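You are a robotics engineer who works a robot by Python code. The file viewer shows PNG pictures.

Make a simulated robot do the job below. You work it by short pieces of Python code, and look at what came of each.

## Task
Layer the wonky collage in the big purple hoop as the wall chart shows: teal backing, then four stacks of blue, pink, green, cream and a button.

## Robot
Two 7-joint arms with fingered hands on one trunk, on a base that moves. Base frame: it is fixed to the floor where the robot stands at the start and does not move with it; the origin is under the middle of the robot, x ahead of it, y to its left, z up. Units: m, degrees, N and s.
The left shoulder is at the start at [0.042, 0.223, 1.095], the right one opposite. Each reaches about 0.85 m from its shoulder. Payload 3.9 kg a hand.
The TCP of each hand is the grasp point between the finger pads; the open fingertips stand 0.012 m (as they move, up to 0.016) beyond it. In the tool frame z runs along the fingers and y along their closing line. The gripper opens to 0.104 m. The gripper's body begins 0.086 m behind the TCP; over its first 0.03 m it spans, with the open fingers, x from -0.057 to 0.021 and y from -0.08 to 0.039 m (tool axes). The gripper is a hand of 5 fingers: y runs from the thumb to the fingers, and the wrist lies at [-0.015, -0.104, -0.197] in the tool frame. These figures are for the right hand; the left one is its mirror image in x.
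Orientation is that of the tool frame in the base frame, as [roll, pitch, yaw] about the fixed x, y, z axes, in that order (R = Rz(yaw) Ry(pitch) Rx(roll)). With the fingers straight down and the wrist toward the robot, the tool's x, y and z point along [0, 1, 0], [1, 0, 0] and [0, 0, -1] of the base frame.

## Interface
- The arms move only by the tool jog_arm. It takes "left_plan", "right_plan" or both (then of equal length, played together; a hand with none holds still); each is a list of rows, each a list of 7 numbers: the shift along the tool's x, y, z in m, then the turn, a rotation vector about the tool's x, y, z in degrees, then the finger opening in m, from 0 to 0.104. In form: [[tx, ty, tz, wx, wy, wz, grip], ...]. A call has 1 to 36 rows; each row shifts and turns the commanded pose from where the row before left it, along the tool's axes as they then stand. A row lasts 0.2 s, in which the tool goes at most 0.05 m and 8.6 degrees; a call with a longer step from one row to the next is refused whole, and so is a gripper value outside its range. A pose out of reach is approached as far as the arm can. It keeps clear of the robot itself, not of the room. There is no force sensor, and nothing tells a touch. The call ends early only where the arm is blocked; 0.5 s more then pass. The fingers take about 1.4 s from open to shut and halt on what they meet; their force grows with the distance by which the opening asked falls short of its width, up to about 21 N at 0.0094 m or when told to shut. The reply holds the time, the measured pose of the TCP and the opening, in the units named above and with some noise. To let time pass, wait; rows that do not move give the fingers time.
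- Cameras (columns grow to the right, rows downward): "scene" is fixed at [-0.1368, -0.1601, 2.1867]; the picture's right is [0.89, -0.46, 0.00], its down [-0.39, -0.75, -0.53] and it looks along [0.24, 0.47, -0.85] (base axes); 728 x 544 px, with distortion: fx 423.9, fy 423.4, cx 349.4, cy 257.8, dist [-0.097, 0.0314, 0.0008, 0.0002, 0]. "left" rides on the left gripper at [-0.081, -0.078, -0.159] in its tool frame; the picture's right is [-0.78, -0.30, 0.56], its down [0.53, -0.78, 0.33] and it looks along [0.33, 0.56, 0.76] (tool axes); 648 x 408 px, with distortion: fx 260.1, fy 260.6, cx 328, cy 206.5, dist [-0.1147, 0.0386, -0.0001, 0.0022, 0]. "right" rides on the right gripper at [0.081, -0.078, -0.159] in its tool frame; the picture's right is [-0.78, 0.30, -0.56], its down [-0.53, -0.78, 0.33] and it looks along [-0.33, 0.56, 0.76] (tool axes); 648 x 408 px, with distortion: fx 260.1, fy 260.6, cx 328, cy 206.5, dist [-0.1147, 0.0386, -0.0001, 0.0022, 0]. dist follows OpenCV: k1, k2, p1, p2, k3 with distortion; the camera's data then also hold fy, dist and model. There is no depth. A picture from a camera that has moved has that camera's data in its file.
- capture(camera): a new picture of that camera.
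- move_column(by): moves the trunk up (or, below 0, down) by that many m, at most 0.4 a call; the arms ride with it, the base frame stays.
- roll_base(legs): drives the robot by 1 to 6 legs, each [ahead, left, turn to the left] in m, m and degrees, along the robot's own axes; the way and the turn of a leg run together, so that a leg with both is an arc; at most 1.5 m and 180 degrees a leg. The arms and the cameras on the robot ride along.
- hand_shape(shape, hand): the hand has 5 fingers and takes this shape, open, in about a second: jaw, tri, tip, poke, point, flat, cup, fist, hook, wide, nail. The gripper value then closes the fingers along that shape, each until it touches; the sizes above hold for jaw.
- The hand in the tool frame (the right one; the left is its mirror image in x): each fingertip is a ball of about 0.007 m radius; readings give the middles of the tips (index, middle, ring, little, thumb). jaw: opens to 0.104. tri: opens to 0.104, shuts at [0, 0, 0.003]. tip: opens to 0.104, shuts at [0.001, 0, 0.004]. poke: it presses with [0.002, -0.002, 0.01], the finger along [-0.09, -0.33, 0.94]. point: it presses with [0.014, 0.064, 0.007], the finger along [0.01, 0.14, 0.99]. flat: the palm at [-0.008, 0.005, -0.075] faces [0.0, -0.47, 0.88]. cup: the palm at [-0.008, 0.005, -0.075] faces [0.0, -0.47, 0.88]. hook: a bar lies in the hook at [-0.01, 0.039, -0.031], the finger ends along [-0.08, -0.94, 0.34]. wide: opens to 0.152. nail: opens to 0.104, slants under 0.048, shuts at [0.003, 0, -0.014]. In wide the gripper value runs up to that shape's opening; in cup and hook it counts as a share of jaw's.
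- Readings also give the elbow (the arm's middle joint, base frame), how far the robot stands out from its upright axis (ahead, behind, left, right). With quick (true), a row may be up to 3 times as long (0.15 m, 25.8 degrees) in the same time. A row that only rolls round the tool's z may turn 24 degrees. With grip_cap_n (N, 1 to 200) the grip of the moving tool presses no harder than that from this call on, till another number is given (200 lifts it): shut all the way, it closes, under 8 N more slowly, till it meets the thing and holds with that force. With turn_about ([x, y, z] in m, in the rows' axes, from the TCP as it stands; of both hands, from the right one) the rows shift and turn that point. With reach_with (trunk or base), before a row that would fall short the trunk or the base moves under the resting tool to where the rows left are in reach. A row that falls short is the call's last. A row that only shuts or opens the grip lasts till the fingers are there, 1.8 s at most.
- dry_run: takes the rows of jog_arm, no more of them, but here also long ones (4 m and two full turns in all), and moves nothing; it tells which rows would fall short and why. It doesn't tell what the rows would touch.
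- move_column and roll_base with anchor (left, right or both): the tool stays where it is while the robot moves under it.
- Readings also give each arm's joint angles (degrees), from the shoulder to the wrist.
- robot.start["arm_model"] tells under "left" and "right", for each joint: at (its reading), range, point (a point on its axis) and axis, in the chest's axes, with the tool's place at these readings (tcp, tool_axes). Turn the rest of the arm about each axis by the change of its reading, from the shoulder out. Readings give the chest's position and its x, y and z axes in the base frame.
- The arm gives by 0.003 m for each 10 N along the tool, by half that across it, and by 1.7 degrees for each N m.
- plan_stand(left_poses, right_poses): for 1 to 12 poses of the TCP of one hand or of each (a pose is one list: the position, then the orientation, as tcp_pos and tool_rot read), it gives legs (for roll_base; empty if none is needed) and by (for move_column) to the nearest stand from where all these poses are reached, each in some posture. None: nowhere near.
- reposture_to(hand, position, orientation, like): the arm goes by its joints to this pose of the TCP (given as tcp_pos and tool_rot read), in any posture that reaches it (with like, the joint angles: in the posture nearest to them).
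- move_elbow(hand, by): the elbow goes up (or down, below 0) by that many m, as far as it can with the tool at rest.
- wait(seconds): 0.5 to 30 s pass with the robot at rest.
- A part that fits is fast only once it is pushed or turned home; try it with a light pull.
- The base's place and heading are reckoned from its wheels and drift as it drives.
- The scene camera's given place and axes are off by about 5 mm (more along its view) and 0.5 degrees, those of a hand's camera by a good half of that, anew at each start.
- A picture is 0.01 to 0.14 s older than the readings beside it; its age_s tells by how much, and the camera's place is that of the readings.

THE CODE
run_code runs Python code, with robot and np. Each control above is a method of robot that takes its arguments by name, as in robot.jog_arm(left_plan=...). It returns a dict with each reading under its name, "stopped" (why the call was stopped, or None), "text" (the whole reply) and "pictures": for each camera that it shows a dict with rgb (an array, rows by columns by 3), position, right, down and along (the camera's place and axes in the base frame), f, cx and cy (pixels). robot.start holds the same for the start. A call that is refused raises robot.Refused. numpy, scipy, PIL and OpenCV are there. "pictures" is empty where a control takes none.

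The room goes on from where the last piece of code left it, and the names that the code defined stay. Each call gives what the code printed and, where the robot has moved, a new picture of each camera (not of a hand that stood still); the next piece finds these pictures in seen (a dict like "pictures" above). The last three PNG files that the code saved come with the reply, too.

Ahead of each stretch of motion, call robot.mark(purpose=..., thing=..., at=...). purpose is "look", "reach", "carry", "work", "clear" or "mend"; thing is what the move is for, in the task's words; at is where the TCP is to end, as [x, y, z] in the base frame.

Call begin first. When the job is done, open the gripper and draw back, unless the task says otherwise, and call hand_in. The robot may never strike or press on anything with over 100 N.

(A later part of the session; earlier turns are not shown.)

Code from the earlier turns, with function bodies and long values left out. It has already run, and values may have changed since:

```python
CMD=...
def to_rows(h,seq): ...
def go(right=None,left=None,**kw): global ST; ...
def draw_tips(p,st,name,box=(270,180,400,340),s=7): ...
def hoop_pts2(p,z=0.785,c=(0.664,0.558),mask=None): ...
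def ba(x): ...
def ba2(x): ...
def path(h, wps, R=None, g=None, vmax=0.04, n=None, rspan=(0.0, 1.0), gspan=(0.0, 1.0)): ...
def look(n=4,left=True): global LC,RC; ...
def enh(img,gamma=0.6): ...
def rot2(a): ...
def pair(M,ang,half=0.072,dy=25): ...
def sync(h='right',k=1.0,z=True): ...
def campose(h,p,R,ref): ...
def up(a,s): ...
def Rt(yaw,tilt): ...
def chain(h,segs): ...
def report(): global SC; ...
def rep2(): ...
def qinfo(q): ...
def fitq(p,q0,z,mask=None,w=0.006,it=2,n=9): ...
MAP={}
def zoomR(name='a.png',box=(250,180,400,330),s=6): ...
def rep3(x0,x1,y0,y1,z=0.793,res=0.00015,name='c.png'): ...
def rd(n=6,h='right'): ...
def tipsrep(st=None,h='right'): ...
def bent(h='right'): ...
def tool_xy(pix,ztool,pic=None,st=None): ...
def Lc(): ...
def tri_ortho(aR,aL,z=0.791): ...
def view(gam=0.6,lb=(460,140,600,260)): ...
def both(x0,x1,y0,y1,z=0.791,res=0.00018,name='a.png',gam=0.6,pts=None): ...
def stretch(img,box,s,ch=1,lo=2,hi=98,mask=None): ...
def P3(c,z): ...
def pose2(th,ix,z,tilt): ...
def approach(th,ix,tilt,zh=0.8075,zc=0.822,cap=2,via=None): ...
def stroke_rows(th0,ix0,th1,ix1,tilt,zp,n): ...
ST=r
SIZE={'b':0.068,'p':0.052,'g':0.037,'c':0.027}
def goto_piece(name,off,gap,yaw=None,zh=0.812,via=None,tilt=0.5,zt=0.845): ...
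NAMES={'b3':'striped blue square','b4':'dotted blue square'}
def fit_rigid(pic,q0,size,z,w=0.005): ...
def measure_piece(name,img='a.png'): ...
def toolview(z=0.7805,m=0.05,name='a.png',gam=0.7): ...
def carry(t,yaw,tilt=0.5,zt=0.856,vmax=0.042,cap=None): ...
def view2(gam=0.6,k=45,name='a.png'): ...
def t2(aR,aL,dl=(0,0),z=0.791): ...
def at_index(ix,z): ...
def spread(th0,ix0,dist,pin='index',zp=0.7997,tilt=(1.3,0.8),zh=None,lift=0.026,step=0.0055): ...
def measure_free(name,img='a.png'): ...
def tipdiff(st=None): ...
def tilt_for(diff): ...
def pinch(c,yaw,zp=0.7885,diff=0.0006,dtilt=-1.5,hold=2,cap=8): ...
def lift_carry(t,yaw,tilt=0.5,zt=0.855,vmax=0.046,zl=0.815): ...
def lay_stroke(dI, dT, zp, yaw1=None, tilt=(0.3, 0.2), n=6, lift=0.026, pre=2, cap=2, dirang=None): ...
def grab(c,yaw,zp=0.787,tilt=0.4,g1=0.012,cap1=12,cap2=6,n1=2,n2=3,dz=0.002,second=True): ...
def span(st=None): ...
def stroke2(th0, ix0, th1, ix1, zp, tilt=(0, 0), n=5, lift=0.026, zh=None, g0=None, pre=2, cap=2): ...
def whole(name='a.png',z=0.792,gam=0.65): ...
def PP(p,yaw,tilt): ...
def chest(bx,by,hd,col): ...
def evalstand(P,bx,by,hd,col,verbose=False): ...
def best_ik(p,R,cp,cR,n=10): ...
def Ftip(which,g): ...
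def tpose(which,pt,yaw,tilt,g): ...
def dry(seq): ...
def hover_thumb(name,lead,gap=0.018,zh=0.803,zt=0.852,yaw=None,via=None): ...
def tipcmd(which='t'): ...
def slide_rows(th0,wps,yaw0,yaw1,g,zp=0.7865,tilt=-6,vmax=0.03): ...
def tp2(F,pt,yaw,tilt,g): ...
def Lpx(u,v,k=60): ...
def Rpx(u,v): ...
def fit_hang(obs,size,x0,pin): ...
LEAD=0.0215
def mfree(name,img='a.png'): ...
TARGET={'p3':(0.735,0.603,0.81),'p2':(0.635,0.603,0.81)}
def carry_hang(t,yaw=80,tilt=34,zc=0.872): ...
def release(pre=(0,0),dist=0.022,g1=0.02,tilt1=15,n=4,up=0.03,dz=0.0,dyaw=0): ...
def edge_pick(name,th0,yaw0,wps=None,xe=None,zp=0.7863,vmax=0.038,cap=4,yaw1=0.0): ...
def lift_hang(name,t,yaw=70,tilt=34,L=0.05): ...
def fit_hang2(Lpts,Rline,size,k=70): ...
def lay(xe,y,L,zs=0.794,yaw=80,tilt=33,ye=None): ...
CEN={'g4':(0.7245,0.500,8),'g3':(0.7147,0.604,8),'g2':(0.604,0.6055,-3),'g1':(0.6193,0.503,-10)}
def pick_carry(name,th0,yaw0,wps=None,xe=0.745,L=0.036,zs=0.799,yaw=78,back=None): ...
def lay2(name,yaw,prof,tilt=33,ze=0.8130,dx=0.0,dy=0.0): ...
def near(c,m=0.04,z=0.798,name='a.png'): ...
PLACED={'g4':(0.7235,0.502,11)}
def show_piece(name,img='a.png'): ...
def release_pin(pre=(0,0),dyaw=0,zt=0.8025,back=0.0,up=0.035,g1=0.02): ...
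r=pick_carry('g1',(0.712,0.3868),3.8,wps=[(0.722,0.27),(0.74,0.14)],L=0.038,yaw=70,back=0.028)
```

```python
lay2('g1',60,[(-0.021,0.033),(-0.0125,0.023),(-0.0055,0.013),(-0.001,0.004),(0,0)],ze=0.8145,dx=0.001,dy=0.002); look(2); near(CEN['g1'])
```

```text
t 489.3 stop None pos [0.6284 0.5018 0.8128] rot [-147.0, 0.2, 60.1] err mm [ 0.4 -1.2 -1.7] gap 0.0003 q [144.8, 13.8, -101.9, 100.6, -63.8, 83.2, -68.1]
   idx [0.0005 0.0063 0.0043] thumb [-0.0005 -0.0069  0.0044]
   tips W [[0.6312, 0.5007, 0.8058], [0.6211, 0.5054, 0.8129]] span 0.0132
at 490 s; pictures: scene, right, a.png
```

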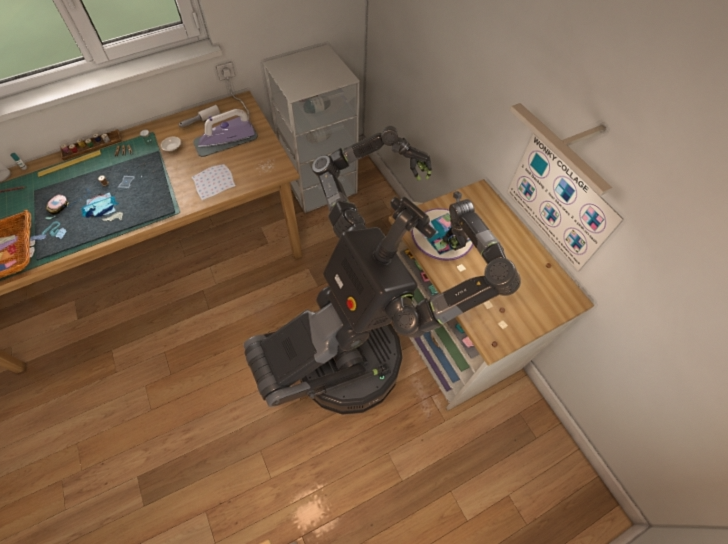

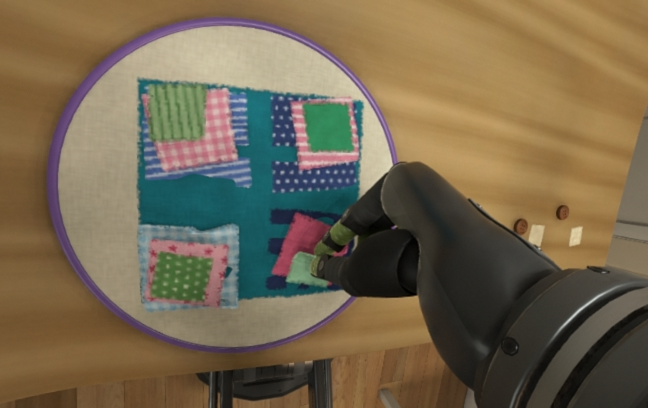

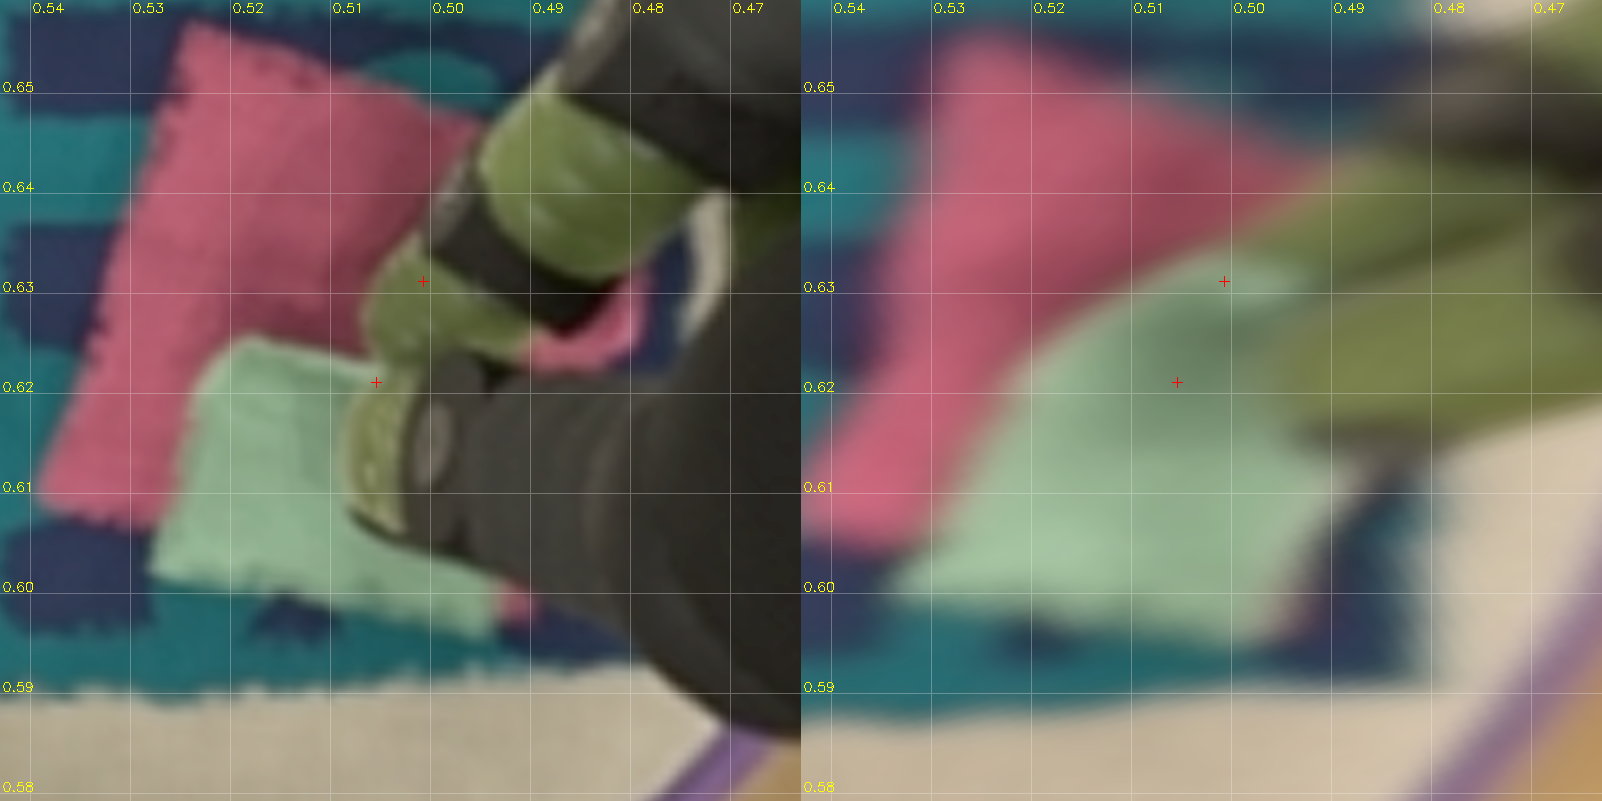

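```python
robot.mark(purpose='clear',thing=NAMES['g1'],at=[0.64,0.495,0.84])
release_pin(pre=(0.0045,-0.0025),dyaw=0,back=0.001,zt=0.8028)
look(4); near(CEN['g1'])
```

```text
t 492.6 stop None pos [0.6388 0.4953 0.8425] rot [172.9, -0.2, 60.2] err mm [-1.2  0.7 -0.5] gap 0.02 q [156.3, 0.8, -101.6, 110.3, -84.2, 96.9, -48.5]
   idx [0.0005 0.0161 0.0042] thumb [-0.0008 -0.018   0.0031]
   tips W [[0.6534, 0.4875, 0.8403], [0.6232, 0.5033, 0.8372]] span 0.0341
at 493 s; pictures: scene, right, a.png
```

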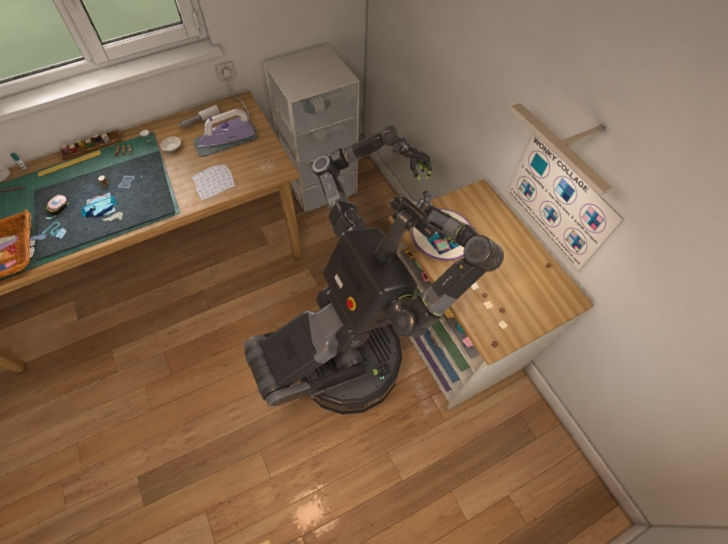

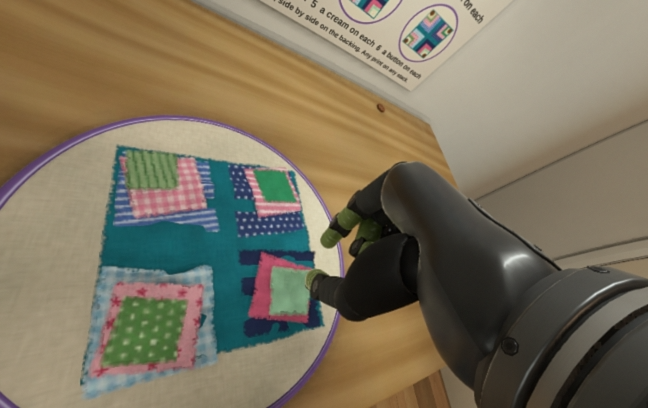

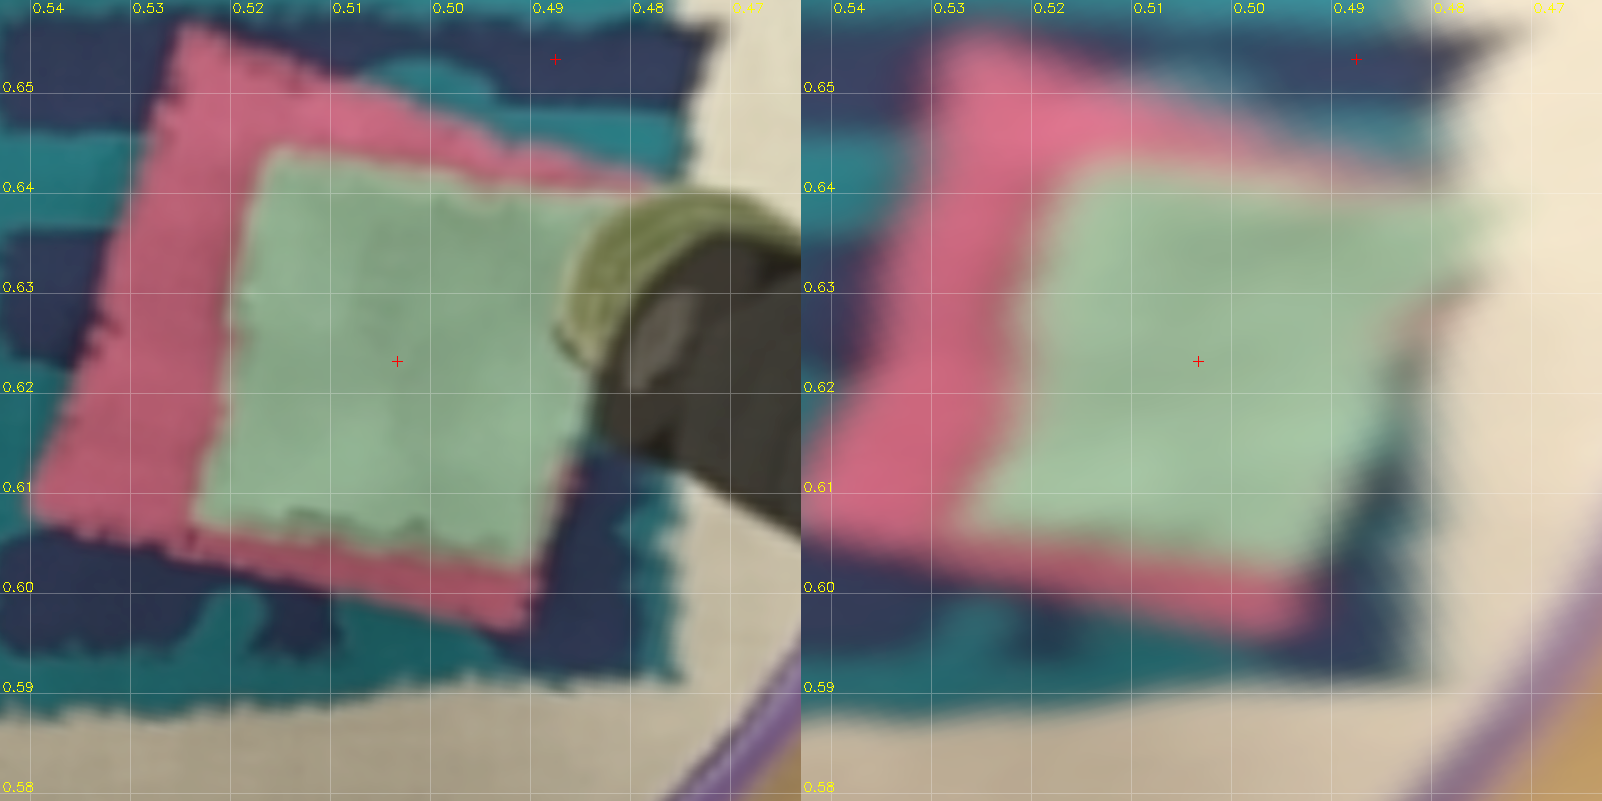

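```python
PLACED['g1']=(0.623,0.502,-10)
CEN.update({'c4':(0.7255,0.5005,10),'c3':(0.7205,0.608,8),'c2':(0.605,0.605,-10),'c1':(0.6205,0.5003,-10)})
def plan_hover(name,lead=0.0205,gap=0.018,zh=0.803,zt=0.85,dyaw=0):
    c,ang,_=qinfo(MAP[name]); size=SIZE[name[0]]
    u=np.array([np.sin(np.radians(ang)),-np.cos(np.radians(ang))]); th=c+u*(size/2-lead)
    t,R,_=tpose('t',P3(th,zh),ang+dyaw,-5,gap); p0=CMD['right']['p']; d=t[:2]-p0[:2]; L=np.linalg.norm(d)
    wps=[np.r_[p0[:2]+d*min(0.3,0.06/L),zt],np.r_[t[:2]-d*min(0.3,0.06/L),zt-0.01]]
    return path('right',wps+[t],R=R,g=gap,vmax=0.048,rspan=(0,0.9)),th,ang
sync('right')
for nm in ['c4','c3','c2','c1']:
    seq,th,ang=plan_hover(nm)
    seq+=[tpose('t',P3(th,0.787),ang,-6,0.018)]+[tpose('t',P3(th+(np.array([0.70,th[1]-0.03])-th)*s,0.787),ang,-6,0.018) for s in (0.5,1)]
    d=robot.dry_run(right_plan=to_rows('right',seq)); print(nm,len(seq),[l for l in d['text'].split('\n') if 'fingertips' not in l][:8])
```

```text
c4 16 ['every row is in reach']
c3 14 ['every row is in reach']
c2 14 ['every row is in reach']
c1 13 ['every row is in reach']
at 493 s; pictures: scene
```

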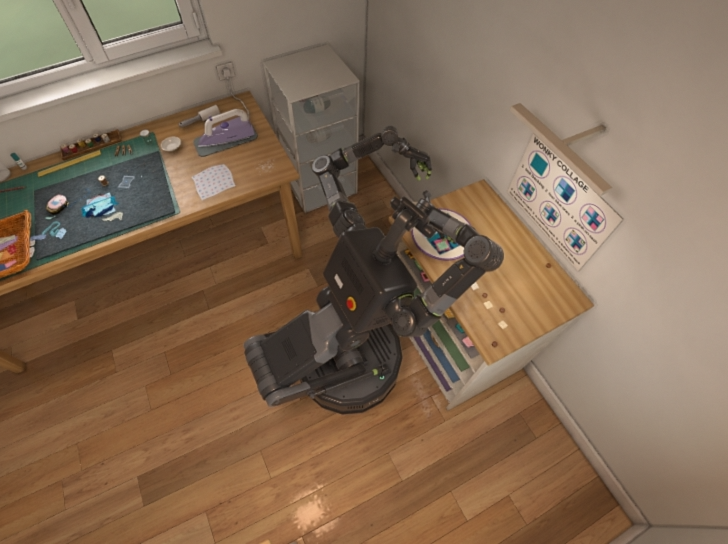

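```python
LEAD=0.020
r=hover_thumb('c4',LEAD,zt=0.848)
if r: show_piece('c4')
```

```text
t 495.8 stop None pos [0.6378 0.1083 0.8109] rot [174.9, -0.2, 5.6] err mm [3.2 0.3 3.3] gap 0.0173 q [160.7, 56.3, -126.7, 125.7, -92.7, 114.0, -39.9]
   idx [0.0005 0.0161 0.0042] thumb [ 0.0002 -0.0172  0.0026]
   tips W [[0.6399, 0.092, 0.8081], [0.6364, 0.1251, 0.8068]] span 0.0333
at 496 s; pictures: scene, right, a.png
```

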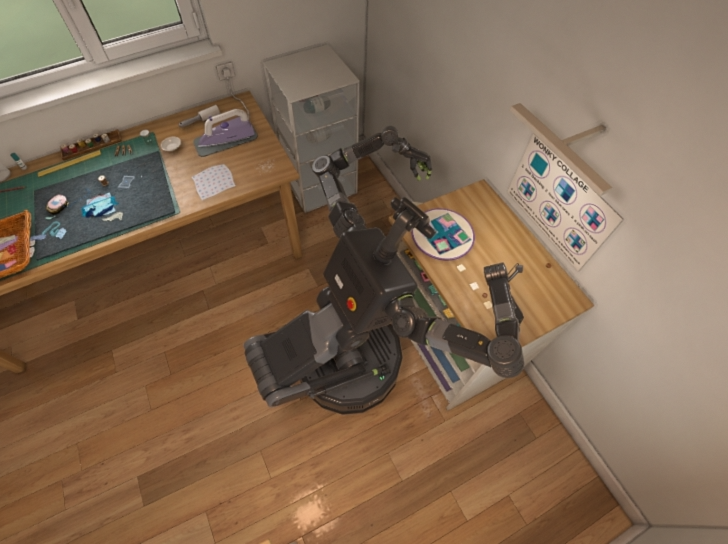

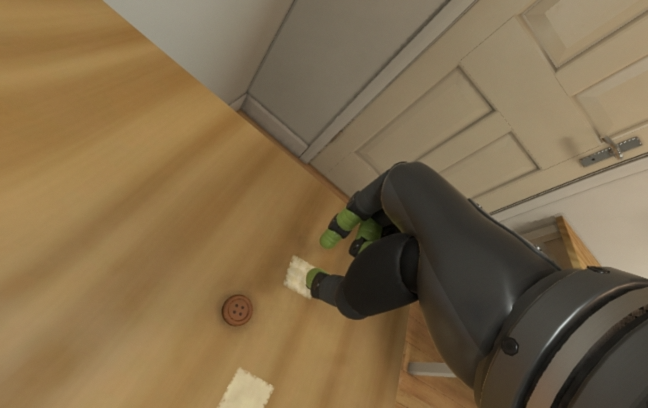

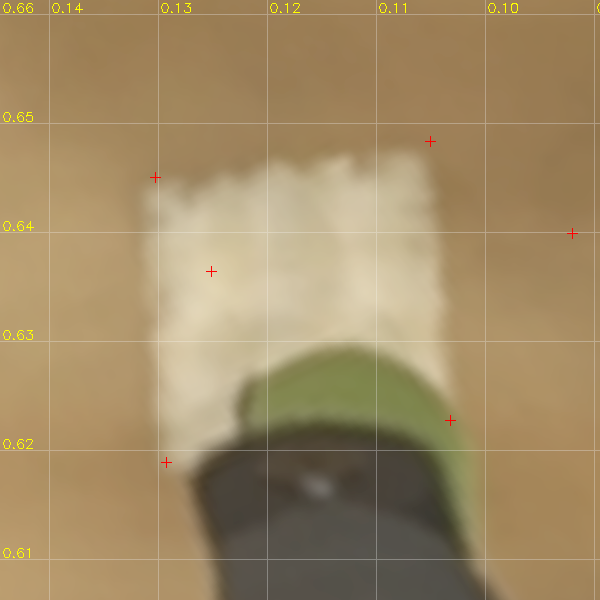

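```python
TARGET['c4']=(0.730,0.5005,0.815)
r=pick_carry('c4',(0.6325,0.1243),5.6,wps=[(0.675,0.085)],xe=0.725,L=0.026,zs=0.799,yaw=86,back=0.014)
```

```text
t 501.4 stop None pos [0.7215 0.0082 0.7873] rot [-135.3, 0.1, 0.3] err mm [-3.5  0.2 -0.2] gap 0.0049 q [144.8, 71.7, -114.3, 78.2, -74.1, 97.0, -84.1]
   idx [0.0007 0.0057 0.0028] thumb [-0.0009 -0.0079  0.002 ]
   tips W [[0.7222, 0.0061, 0.7813], [0.7206, 0.0152, 0.7914]] span 0.0137
t 506.6 stop None pos [0.7183 0.5012 0.839 ] rot [-145.9, -0.1, 85.9] err mm [ 2.3  0.7 -0. ] gap 0.005 q [138.0, 8.4, -98.9, 74.8, -67.2, 90.7, -110.9]
   idx [0.0007 0.0057 0.0028] thumb [-0.0009 -0.0079  0.002 ]
   tips W [[0.7215, 0.5017, 0.8335], [0.7106, 0.5008, 0.8418]] span 0.0137
at 507 s; pictures: scene, right, b.png, a.png
```

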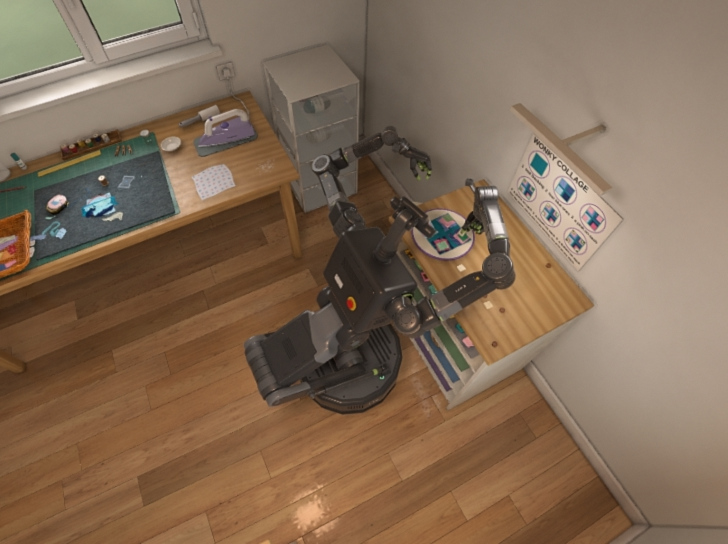

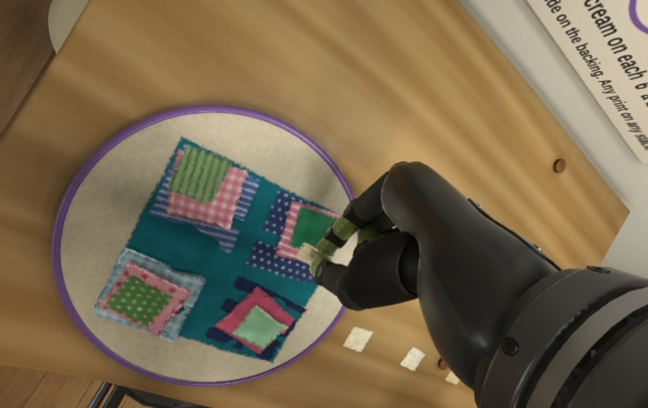

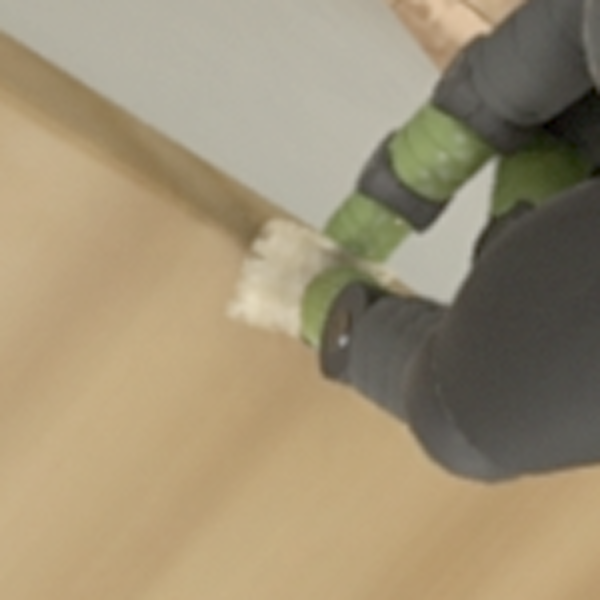

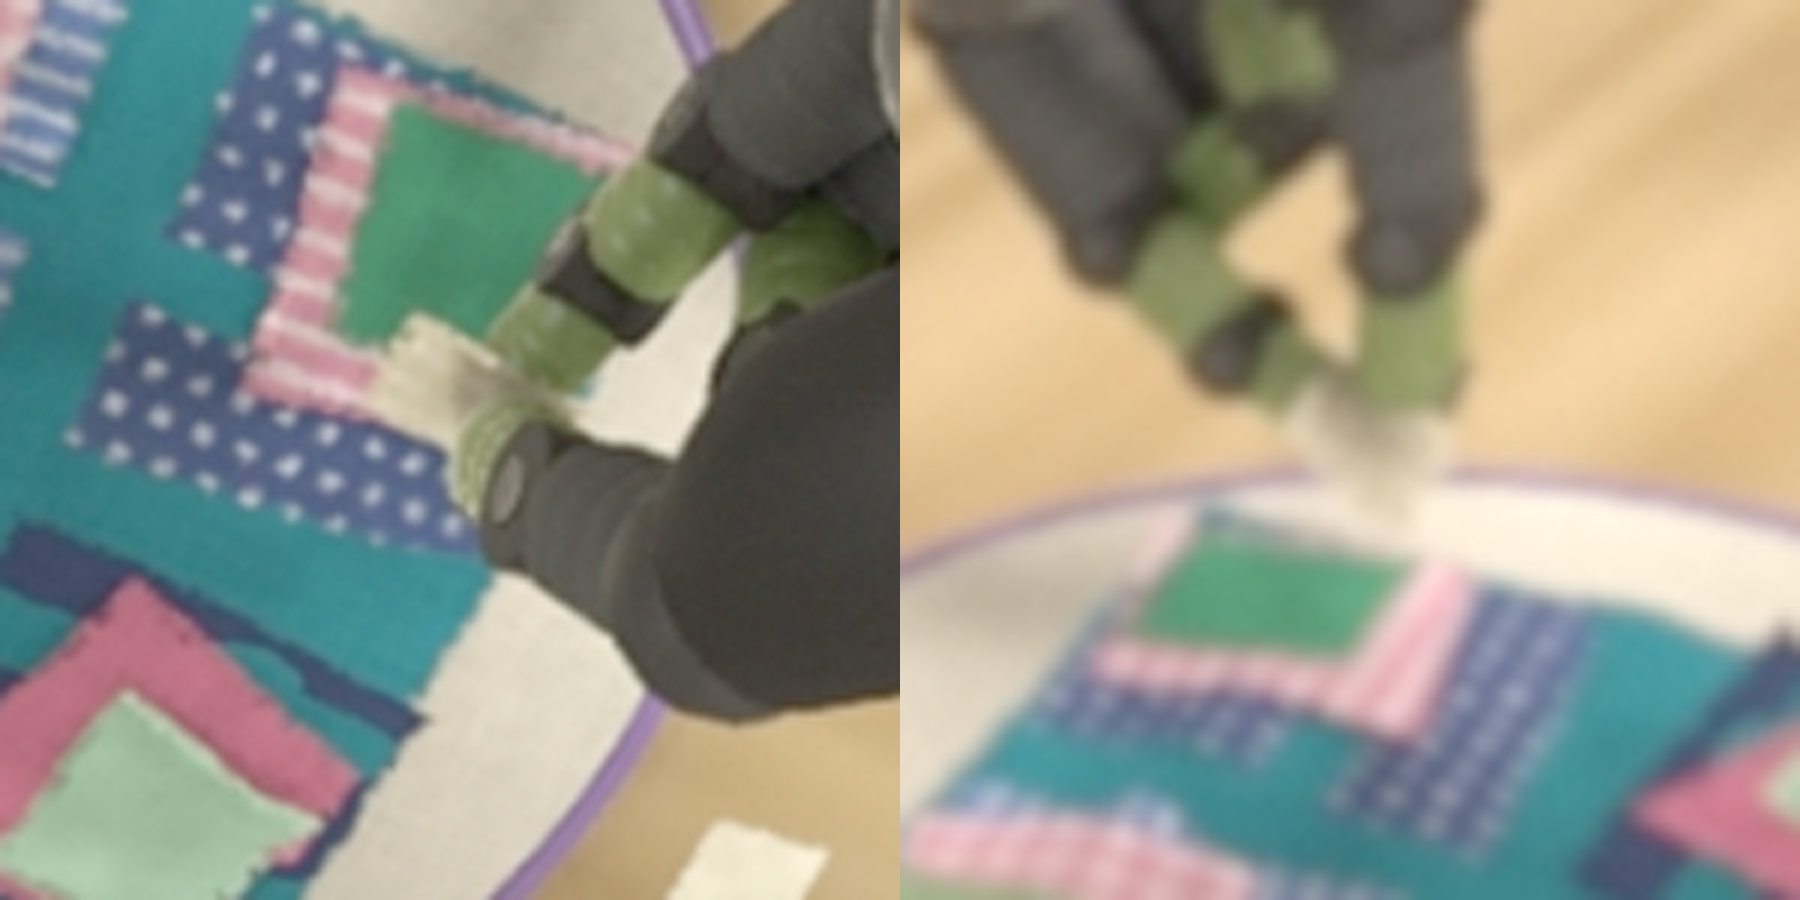

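```python
import inspect
look(2); near(CEN['c4'],name='a.png'); view2(name='b.png',k=50); tipsrep()
```

```text
tips W [[0.7215, 0.5017, 0.8335], [0.7106, 0.5008, 0.8418]] span 0.0137
at 507 s; pictures: a.png, b.png
```

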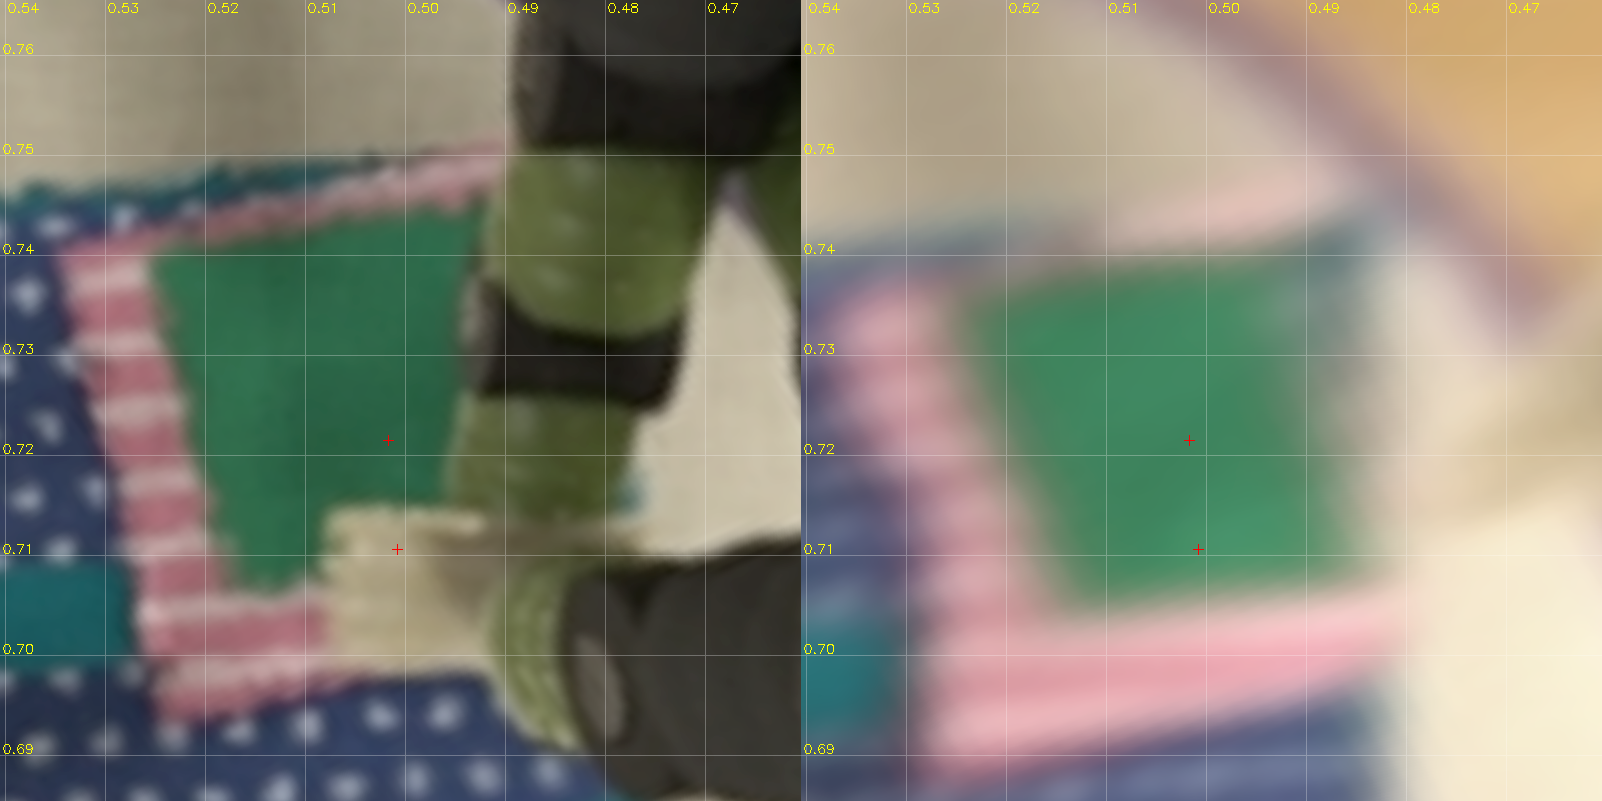

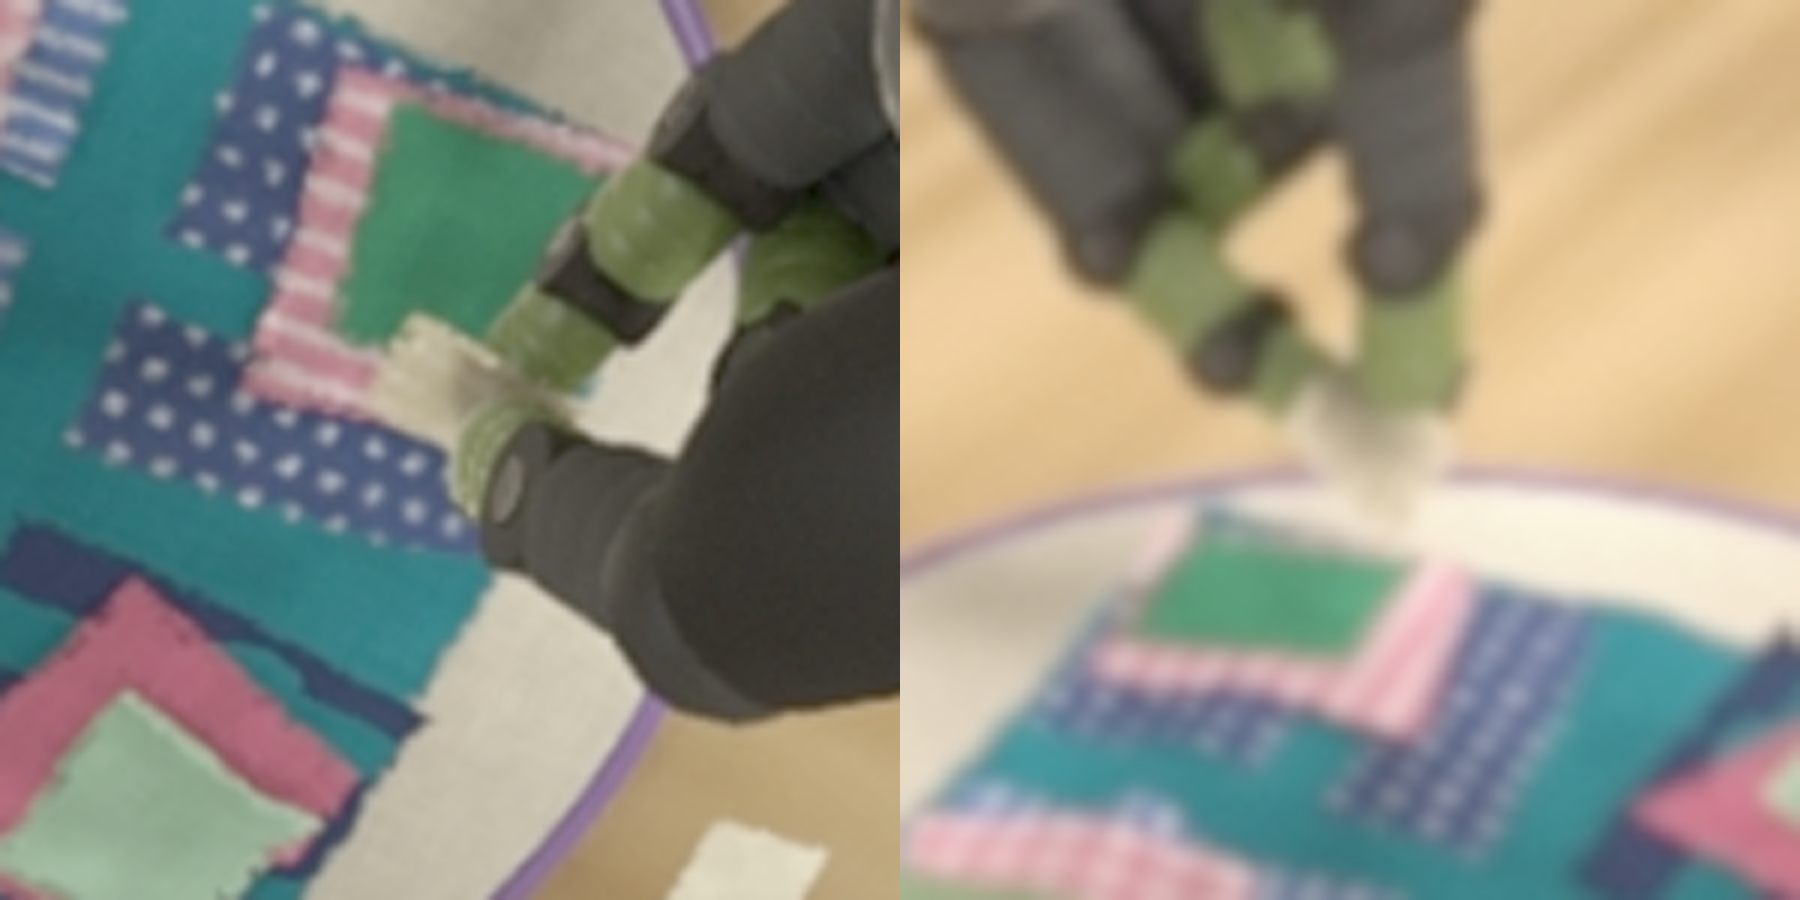

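```python
robot.mark(purpose='carry',thing=NAMES['c4'],at=[0.728,0.5005,0.8145])
PC=[(-0.0065,0.014),(-0.004,0.006),(-0.0015,0.0018),(0,0)]
r=lay2('c4',90,PC,ze=0.8145,dx=-0.002,dy=0.0)
look(2); near(CEN['c4'],name='a.png'); view2(name='b.png',k=50)
```

```text
t 507.7 stop None pos [0.7275 0.5015 0.8131] rot [-147.2, 0.0, 90.1] err mm [-0.5  1.  -1.4] gap 0.005 q [135.6, 8.0, -99.7, 75.0, -70.3, 88.1, -114.8]
   idx [0.0007 0.0057 0.0028] thumb [-0.0009 -0.0079  0.002 ]
   tips W [[0.7308, 0.5022, 0.8077], [0.7198, 0.5006, 0.8157]] span 0.0137
at 508 s; pictures: scene, right, a.png, b.png
```

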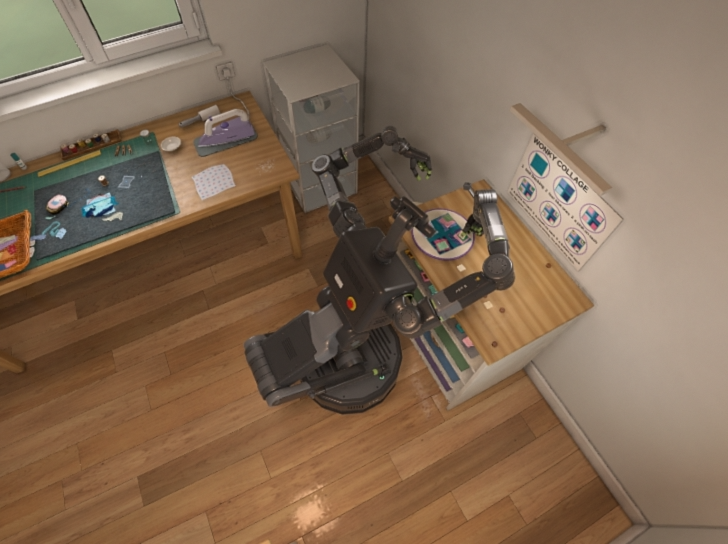

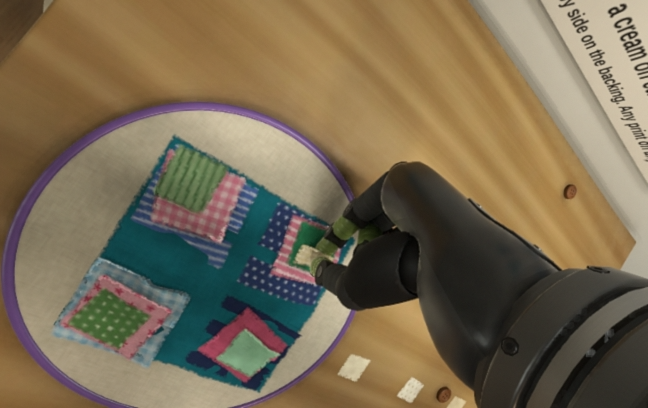

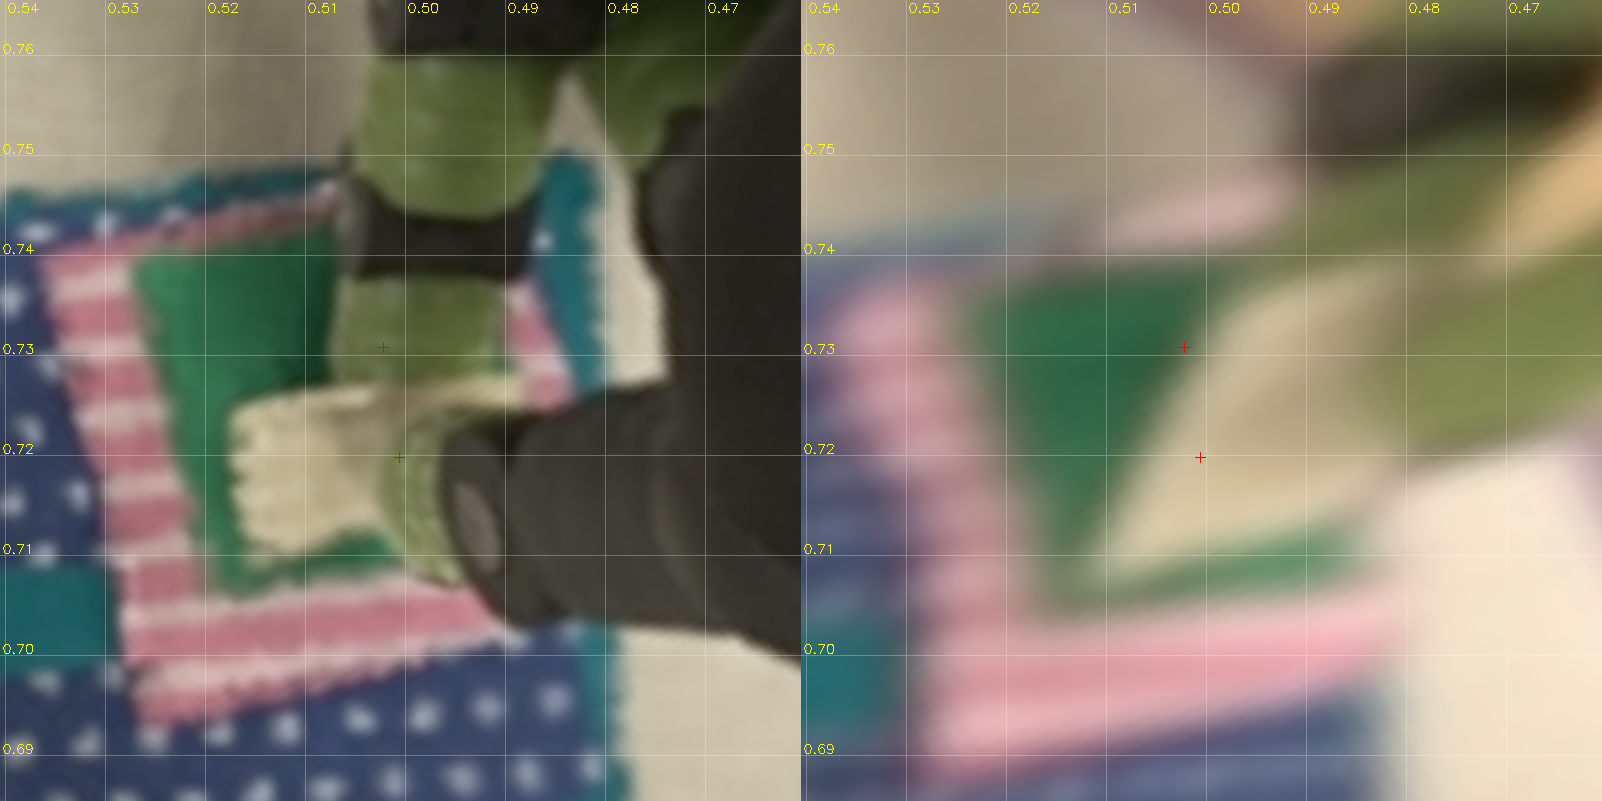

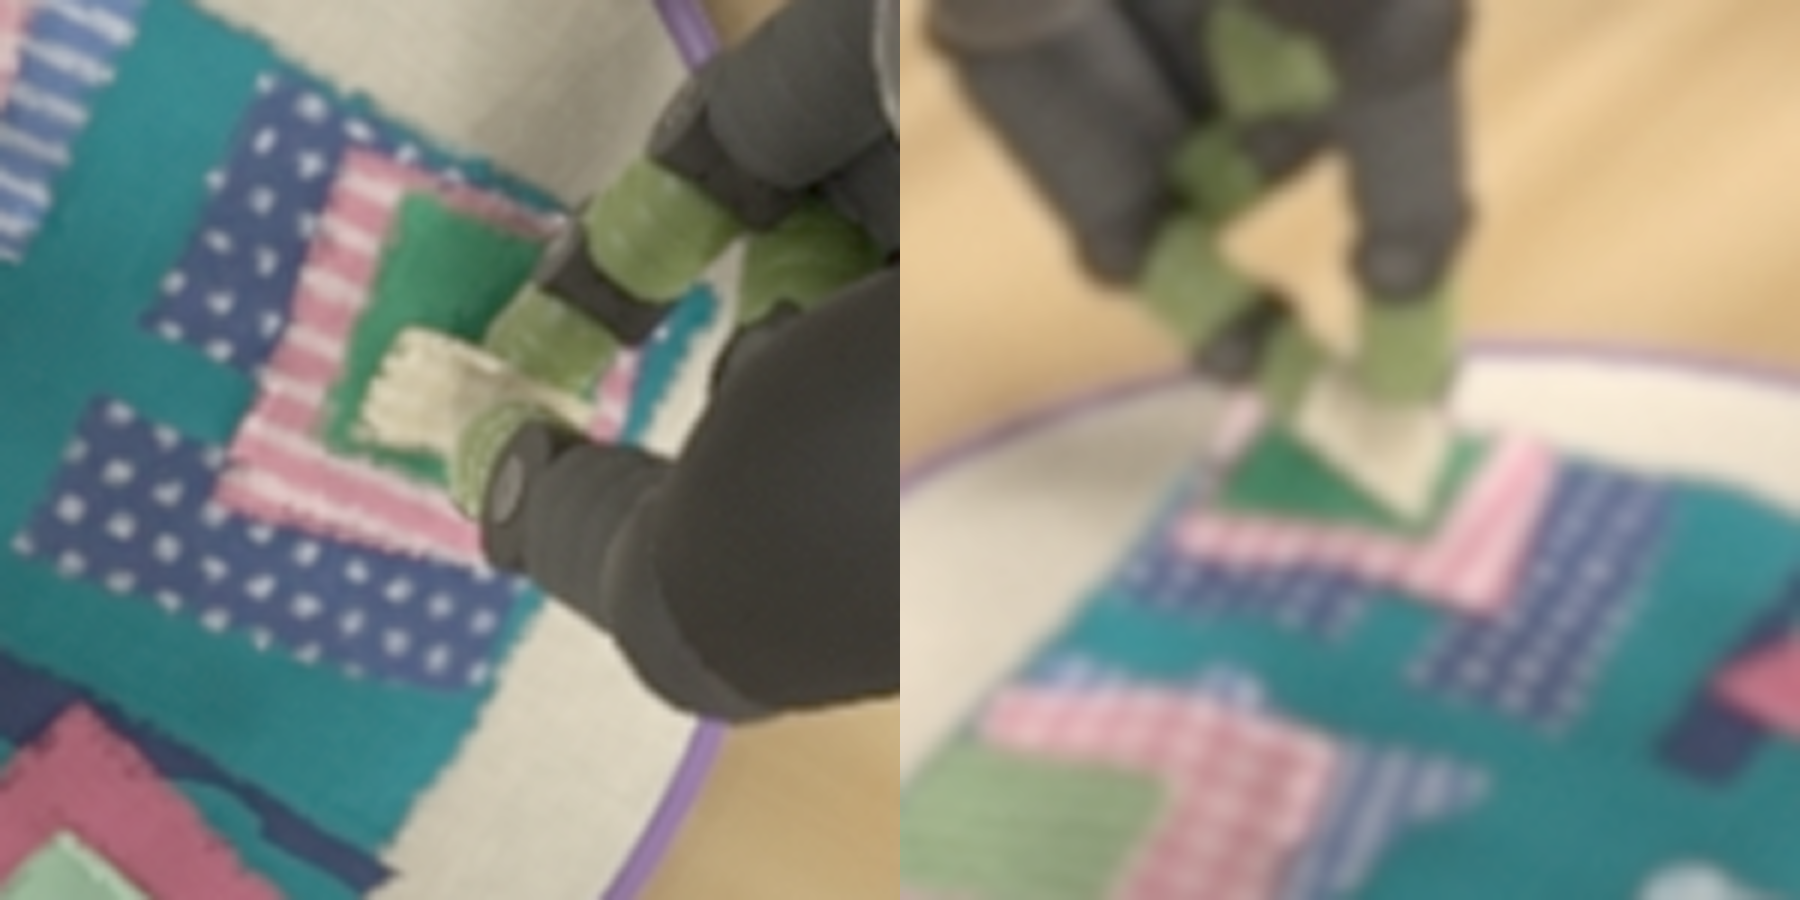

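```python
robot.mark(purpose='clear',thing=NAMES['c4'],at=[0.738,0.498,0.84])
r=release_pin(pre=(0.002,-0.003),dyaw=2,back=0.0,zt=0.8033)
look(2); near(CEN['c4'],name='a.png'); view2(name='b.png',k=50)
```

```text
t 511.0 stop None pos [0.7398 0.4954 0.844 ] rot [173.1, -0.1, 91.9] err mm [ 0.3 -2.6  0.5] gap 0.019 q [150.0, 14.2, -105.9, 106.8, -102.0, 73.8, -86.1]
   idx [-0.0002  0.0173  0.0041] thumb [ 0.0006 -0.0175  0.0032]
   tips W [[0.7575, 0.4958, 0.842], [0.7228, 0.4954, 0.8387]] span 0.0348
at 511 s; pictures: scene, right, a.png, b.png
```

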